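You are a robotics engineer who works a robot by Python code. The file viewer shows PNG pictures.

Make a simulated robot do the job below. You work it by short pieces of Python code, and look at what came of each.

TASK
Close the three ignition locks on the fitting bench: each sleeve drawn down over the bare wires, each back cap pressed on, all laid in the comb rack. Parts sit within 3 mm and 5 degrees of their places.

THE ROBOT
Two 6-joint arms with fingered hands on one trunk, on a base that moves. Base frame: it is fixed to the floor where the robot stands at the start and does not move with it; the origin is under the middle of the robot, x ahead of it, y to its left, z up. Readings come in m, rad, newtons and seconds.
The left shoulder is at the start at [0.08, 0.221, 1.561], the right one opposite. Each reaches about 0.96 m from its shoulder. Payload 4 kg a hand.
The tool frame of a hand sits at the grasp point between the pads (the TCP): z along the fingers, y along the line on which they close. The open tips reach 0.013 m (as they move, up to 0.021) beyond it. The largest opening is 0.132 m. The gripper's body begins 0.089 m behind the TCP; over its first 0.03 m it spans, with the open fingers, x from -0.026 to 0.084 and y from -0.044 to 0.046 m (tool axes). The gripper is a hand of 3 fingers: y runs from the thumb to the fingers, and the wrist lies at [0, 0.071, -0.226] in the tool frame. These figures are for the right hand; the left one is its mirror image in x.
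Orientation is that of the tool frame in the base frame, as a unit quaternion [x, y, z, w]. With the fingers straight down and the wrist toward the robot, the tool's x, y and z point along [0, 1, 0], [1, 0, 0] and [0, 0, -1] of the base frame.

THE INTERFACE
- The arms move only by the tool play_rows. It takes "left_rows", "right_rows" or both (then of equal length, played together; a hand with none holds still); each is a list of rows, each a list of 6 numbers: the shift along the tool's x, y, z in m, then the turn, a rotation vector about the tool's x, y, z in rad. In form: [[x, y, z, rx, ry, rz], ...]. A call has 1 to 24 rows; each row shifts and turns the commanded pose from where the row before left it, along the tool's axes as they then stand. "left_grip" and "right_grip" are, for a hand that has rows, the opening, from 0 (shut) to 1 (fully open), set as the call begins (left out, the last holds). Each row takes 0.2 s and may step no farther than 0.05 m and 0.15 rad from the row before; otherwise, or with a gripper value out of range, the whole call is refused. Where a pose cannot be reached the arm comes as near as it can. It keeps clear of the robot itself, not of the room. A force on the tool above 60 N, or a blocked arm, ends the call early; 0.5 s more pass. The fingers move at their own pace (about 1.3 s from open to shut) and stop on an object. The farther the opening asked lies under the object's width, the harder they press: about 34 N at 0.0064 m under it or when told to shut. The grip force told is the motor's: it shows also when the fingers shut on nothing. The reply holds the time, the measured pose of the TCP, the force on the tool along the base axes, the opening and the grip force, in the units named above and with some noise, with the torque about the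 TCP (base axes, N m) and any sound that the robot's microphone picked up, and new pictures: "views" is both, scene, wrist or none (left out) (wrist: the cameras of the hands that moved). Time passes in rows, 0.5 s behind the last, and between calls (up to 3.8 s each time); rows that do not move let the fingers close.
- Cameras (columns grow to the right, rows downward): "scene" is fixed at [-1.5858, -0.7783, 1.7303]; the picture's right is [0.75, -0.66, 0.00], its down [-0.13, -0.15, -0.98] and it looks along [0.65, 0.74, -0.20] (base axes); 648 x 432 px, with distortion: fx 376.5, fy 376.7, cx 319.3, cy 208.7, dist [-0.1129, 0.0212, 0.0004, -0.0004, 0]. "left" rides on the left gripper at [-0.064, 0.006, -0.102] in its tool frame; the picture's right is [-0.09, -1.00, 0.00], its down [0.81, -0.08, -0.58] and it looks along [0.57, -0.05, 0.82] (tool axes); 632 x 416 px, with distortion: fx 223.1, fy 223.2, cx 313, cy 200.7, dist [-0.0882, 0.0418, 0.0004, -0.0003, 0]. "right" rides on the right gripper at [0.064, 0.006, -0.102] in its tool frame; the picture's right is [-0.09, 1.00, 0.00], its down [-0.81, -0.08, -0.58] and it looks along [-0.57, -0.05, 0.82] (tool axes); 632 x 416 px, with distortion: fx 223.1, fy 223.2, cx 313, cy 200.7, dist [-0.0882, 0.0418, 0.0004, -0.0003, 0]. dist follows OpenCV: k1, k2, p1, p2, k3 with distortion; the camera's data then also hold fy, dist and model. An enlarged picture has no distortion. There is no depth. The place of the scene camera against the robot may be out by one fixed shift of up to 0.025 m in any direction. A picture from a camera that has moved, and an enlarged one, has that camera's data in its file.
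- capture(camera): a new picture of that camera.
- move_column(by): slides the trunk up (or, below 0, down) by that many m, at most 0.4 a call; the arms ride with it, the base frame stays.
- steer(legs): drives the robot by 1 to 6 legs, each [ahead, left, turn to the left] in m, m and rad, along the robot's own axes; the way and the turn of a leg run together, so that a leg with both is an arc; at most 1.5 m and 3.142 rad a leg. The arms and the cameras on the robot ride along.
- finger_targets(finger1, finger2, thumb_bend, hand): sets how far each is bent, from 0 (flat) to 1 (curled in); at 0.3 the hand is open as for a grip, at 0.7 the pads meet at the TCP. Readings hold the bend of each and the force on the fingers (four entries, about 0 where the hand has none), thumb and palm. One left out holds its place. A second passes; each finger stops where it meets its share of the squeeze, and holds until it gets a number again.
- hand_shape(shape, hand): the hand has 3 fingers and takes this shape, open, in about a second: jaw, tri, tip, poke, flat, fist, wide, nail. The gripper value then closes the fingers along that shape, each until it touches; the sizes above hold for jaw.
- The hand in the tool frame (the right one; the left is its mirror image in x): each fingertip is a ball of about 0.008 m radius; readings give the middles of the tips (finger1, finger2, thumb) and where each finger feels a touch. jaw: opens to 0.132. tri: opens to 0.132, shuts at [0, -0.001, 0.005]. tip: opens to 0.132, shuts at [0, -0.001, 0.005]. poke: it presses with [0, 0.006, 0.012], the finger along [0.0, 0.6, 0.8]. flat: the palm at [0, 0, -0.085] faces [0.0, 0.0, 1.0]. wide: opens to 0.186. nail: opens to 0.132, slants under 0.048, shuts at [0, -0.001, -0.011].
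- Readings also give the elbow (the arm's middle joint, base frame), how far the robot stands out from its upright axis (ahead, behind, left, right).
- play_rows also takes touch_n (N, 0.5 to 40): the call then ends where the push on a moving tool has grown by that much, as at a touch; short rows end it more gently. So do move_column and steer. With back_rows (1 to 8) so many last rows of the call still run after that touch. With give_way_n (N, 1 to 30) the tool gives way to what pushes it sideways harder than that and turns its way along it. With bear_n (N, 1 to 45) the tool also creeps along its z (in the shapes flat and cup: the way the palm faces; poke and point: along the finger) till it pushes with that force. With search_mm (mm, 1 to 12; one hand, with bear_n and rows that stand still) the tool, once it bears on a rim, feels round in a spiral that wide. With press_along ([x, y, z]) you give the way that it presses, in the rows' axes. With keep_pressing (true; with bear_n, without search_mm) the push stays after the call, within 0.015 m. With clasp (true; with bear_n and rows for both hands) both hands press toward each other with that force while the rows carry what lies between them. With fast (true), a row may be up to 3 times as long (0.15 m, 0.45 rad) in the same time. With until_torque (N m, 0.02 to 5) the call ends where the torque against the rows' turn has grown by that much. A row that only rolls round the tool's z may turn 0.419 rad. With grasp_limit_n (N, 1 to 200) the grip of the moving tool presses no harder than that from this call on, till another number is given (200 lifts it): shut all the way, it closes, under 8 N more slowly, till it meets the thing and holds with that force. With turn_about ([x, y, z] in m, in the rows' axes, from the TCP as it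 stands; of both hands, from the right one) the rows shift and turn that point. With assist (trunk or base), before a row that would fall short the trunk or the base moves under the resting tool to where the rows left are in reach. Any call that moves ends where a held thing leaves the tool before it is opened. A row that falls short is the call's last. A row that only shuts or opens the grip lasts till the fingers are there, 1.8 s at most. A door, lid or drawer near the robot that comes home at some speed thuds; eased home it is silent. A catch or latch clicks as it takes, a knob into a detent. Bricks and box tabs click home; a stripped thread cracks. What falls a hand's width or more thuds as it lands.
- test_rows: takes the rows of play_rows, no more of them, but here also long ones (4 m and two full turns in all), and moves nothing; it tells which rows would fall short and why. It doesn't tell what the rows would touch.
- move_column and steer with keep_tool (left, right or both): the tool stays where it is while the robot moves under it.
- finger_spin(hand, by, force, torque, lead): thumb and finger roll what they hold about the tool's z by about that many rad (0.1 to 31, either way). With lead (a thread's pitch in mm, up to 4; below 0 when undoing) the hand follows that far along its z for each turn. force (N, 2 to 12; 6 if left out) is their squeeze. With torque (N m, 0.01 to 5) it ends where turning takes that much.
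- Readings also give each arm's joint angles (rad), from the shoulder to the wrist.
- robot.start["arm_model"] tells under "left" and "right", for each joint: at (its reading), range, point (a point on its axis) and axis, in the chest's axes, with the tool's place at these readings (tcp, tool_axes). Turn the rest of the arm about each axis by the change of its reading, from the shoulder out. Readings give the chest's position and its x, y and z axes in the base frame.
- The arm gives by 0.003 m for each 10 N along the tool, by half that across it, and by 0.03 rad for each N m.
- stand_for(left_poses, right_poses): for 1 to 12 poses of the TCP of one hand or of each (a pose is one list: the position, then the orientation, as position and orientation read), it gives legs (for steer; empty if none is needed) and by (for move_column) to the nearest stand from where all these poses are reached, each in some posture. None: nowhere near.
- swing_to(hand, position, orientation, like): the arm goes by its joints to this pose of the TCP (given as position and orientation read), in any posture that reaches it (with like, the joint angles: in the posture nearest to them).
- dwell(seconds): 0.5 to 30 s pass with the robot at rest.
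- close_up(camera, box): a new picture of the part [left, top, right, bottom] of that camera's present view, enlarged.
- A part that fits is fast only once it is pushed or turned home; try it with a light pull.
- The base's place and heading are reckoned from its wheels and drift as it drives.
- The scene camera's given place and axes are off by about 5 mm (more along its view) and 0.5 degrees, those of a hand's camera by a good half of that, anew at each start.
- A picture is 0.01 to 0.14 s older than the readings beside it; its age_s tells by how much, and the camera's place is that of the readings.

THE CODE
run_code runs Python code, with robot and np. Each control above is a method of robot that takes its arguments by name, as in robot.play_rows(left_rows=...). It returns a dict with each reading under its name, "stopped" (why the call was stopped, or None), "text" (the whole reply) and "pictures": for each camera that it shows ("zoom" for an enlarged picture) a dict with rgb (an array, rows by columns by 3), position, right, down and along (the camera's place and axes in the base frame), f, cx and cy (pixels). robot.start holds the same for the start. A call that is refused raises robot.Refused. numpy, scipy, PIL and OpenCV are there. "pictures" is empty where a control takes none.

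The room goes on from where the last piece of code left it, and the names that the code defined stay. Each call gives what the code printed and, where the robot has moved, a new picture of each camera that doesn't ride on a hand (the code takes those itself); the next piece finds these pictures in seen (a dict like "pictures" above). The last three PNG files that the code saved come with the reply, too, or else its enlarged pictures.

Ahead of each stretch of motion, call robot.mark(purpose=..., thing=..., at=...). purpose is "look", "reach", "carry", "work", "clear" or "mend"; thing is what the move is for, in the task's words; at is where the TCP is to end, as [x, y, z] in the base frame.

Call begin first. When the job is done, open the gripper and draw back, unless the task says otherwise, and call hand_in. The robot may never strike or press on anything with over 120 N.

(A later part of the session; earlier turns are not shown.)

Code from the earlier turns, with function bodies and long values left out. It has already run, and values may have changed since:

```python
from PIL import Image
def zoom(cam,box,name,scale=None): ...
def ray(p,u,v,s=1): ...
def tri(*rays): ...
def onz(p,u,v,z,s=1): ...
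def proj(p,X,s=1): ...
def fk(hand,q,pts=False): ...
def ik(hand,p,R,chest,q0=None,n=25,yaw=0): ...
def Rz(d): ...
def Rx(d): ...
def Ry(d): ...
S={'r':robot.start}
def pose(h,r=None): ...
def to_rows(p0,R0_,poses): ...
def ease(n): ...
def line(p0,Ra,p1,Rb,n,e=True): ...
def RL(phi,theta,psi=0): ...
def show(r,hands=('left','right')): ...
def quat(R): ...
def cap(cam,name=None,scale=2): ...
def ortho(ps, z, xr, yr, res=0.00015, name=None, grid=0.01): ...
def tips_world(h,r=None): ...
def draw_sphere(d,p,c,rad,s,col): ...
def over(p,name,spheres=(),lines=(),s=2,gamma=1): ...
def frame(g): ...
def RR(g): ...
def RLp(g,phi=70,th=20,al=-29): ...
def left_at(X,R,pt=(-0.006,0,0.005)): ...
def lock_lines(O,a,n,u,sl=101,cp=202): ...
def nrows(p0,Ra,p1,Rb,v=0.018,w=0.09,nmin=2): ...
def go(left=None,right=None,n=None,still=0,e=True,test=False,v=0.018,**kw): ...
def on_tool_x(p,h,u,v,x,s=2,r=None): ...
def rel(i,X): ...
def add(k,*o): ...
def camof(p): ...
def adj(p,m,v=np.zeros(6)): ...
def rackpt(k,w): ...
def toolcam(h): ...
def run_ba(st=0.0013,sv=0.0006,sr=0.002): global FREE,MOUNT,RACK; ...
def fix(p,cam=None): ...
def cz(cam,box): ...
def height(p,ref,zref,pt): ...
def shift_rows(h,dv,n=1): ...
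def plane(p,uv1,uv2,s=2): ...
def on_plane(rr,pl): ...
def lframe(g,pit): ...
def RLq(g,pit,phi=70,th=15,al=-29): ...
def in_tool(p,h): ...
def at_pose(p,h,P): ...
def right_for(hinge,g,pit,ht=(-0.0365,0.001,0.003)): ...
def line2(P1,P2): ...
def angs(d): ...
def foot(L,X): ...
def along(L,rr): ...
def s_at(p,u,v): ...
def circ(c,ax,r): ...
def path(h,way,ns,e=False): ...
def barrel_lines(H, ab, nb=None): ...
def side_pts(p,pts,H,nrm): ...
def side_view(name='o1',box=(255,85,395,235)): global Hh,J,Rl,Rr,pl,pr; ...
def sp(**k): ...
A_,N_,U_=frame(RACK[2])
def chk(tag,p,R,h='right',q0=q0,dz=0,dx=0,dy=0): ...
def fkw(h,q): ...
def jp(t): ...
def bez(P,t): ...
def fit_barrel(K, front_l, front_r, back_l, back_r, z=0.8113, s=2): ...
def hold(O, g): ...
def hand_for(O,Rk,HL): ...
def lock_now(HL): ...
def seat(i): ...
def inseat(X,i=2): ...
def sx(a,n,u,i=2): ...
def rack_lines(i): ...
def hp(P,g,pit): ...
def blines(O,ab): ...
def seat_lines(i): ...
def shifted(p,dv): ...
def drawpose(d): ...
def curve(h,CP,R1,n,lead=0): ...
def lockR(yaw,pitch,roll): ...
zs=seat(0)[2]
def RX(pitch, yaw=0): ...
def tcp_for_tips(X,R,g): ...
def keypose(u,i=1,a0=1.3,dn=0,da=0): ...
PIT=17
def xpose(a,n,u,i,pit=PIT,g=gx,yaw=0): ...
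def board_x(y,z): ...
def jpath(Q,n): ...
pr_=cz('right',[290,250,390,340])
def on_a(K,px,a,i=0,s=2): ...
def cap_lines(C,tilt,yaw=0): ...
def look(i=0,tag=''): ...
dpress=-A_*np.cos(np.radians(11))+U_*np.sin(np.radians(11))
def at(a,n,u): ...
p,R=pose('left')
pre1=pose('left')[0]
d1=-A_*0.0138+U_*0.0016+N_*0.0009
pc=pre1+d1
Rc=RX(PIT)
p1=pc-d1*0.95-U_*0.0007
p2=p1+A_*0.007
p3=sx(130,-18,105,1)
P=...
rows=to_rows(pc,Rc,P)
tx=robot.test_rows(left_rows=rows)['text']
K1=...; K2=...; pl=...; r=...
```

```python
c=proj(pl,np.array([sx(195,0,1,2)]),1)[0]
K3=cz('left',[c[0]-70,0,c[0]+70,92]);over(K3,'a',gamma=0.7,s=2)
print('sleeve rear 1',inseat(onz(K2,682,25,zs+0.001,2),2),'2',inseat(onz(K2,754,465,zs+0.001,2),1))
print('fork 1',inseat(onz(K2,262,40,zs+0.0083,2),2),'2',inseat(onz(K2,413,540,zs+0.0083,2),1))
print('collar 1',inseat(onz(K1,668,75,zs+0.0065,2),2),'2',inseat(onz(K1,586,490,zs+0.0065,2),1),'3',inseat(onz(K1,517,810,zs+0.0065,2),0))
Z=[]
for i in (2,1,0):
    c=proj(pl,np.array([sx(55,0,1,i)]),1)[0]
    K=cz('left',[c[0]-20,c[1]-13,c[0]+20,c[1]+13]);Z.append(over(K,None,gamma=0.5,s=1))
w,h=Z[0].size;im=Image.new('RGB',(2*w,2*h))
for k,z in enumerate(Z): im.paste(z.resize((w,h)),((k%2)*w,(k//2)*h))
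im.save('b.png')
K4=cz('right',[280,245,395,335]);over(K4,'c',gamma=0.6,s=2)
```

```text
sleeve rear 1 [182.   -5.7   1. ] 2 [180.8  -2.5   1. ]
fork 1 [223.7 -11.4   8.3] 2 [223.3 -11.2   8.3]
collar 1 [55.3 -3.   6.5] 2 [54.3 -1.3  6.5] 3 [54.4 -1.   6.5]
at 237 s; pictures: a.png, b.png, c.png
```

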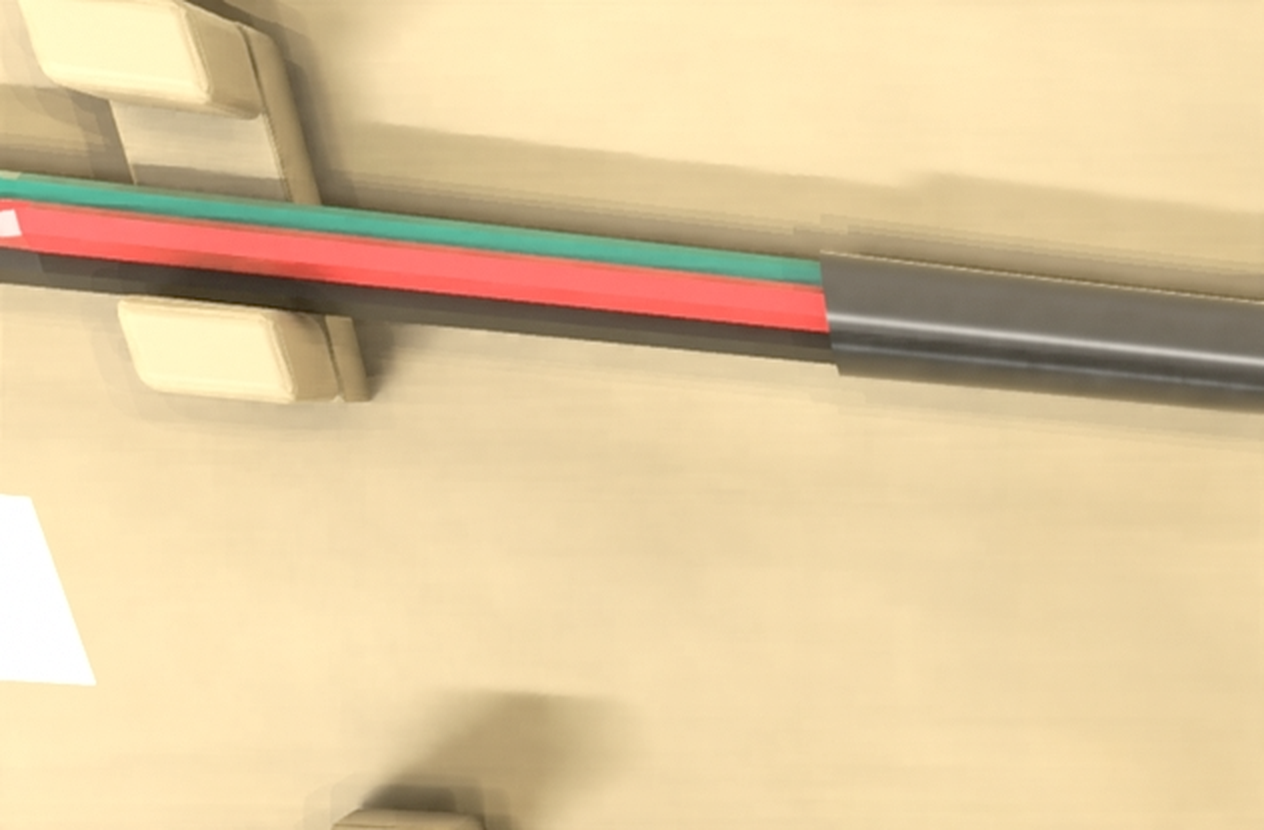

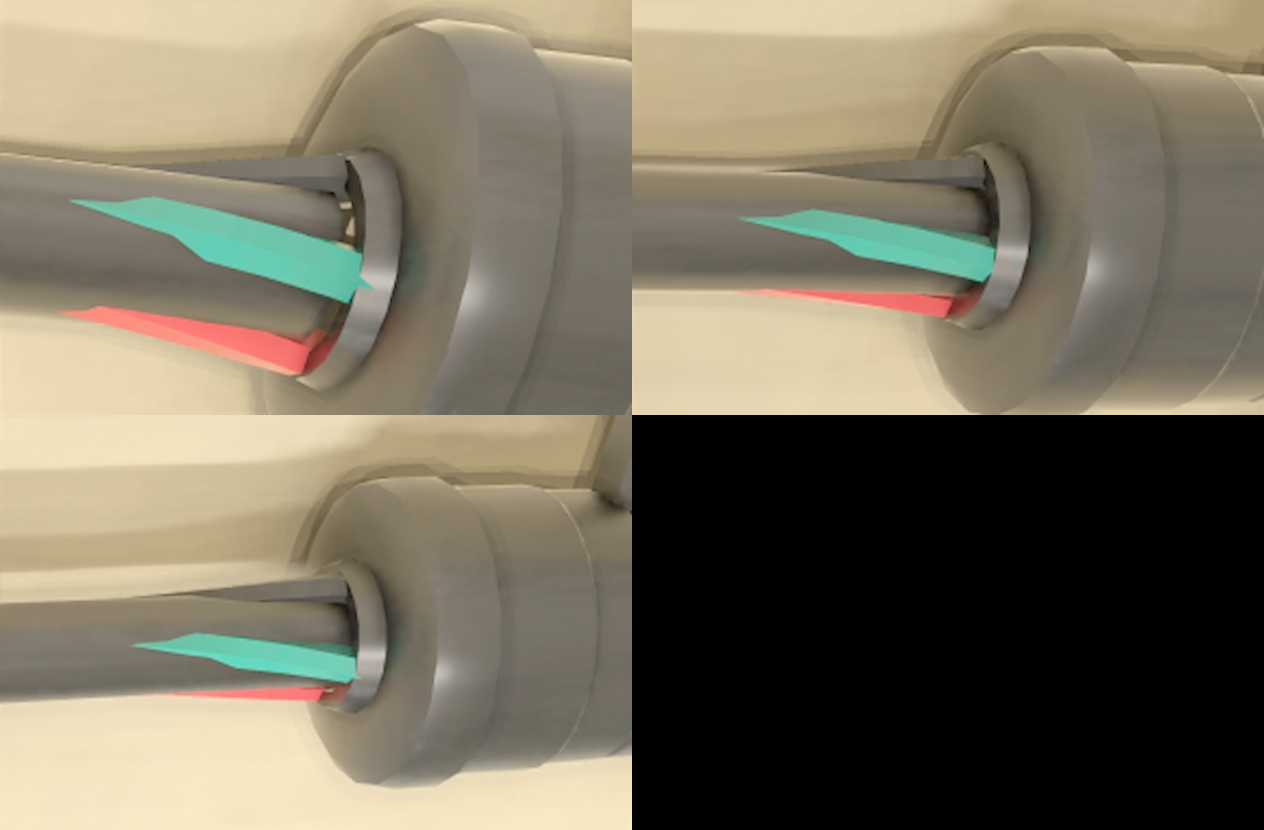

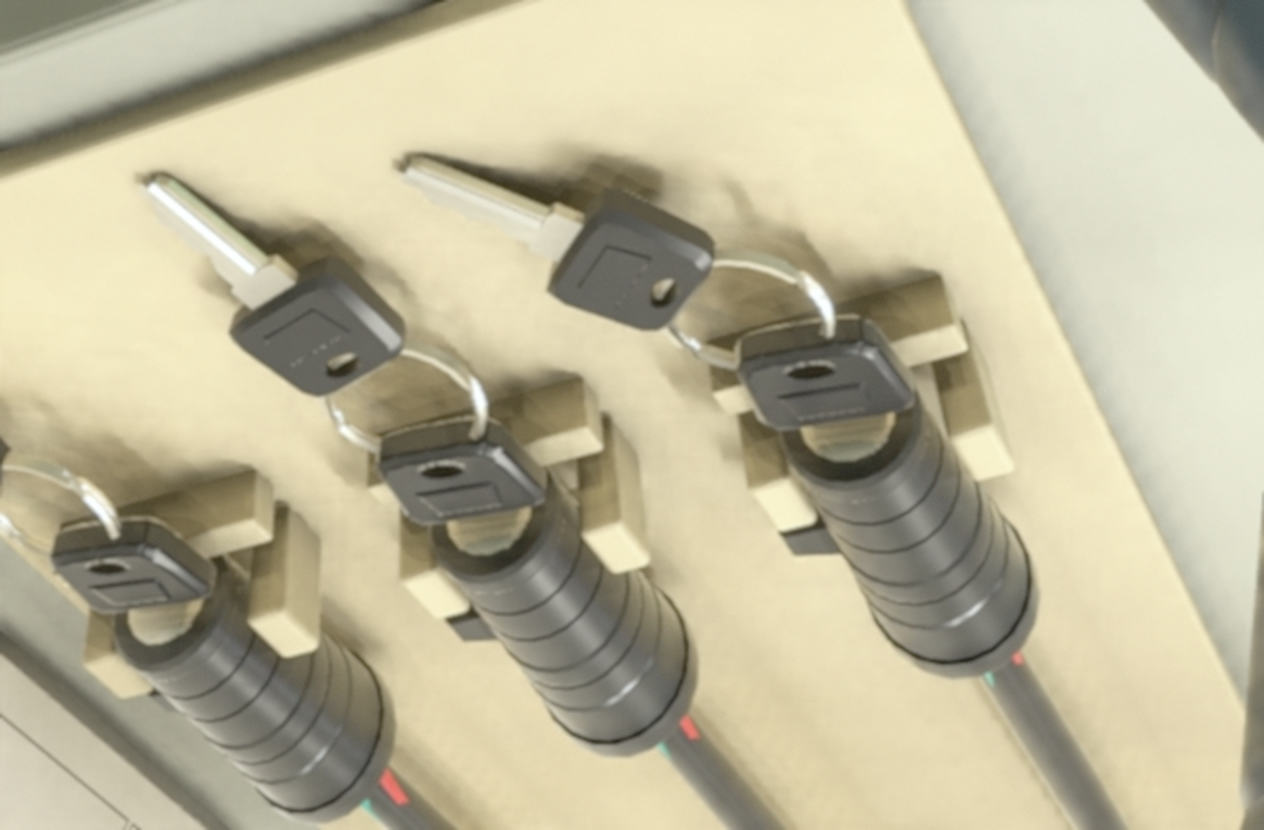

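```python
for i,pb,pn,tb,tn in ((0,(792,325),(810,371),(965,408),(985,452)),(1,(430,432),(441,471),(595,503),(615,548)),(2,(100,532),(106,568),(266,583),(286,630))):
    print(i,'key before',on_a(pr_,pb,-14,i),'now',on_a(K4,pn,-14,i),'tooth before',on_a(pr_,tb,10,i),'now',on_a(K4,tn,10,i))
print([on_a(K4,px,51,i) for i,px in ((0,(958,677)),(1,(618,755)),(2,(318,822)))])
K5=cz('right',[345,270,460,385]);over(K5,'a',gamma=0.7,s=2)
print(S['r']['left_wrist_force'],S['r']['right_wrist_force'],S['r']['left_finger_gap'],S['r']['right_finger_gap'])
```

```text
0 key before [-14.   -0.6   3.6] now [-14.    1.2   2.9] tooth before [ 10.  -15.9   5.7] now [ 10.  -14.4   4.8]
1 key before [-14.   -2.2   4.8] now [-14.    0.6   2.9] tooth before [ 10.  -16.1   5.7] now [ 10.  -14.6   5. ]
2 key before [-14.   -4.    6.3] now [-14.    0.    3.9] tooth before [ 10.  -17.5   5.1] now [ 10.  -16.    4.8]
[array([51. ,  3. , 11.4]), array([51. ,  2.2, 11.6]), array([51. , -0.5, 11.5])]
[0.4, 0.9, -0.2] [0.5, 0.1, 0.3] 0.0857 0.0346
at 237 s; pictures: a.png
```

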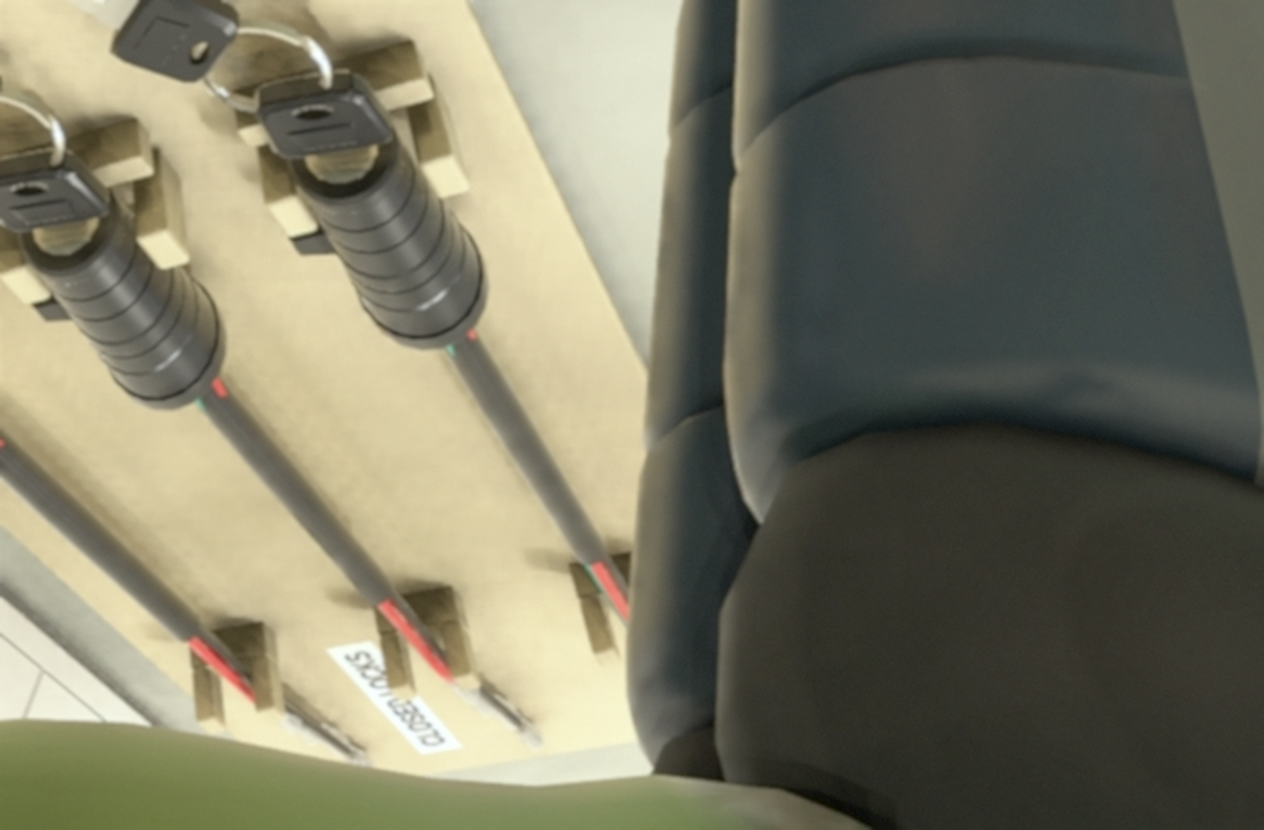

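Request:
hand_in()

```text
Handed in.
```

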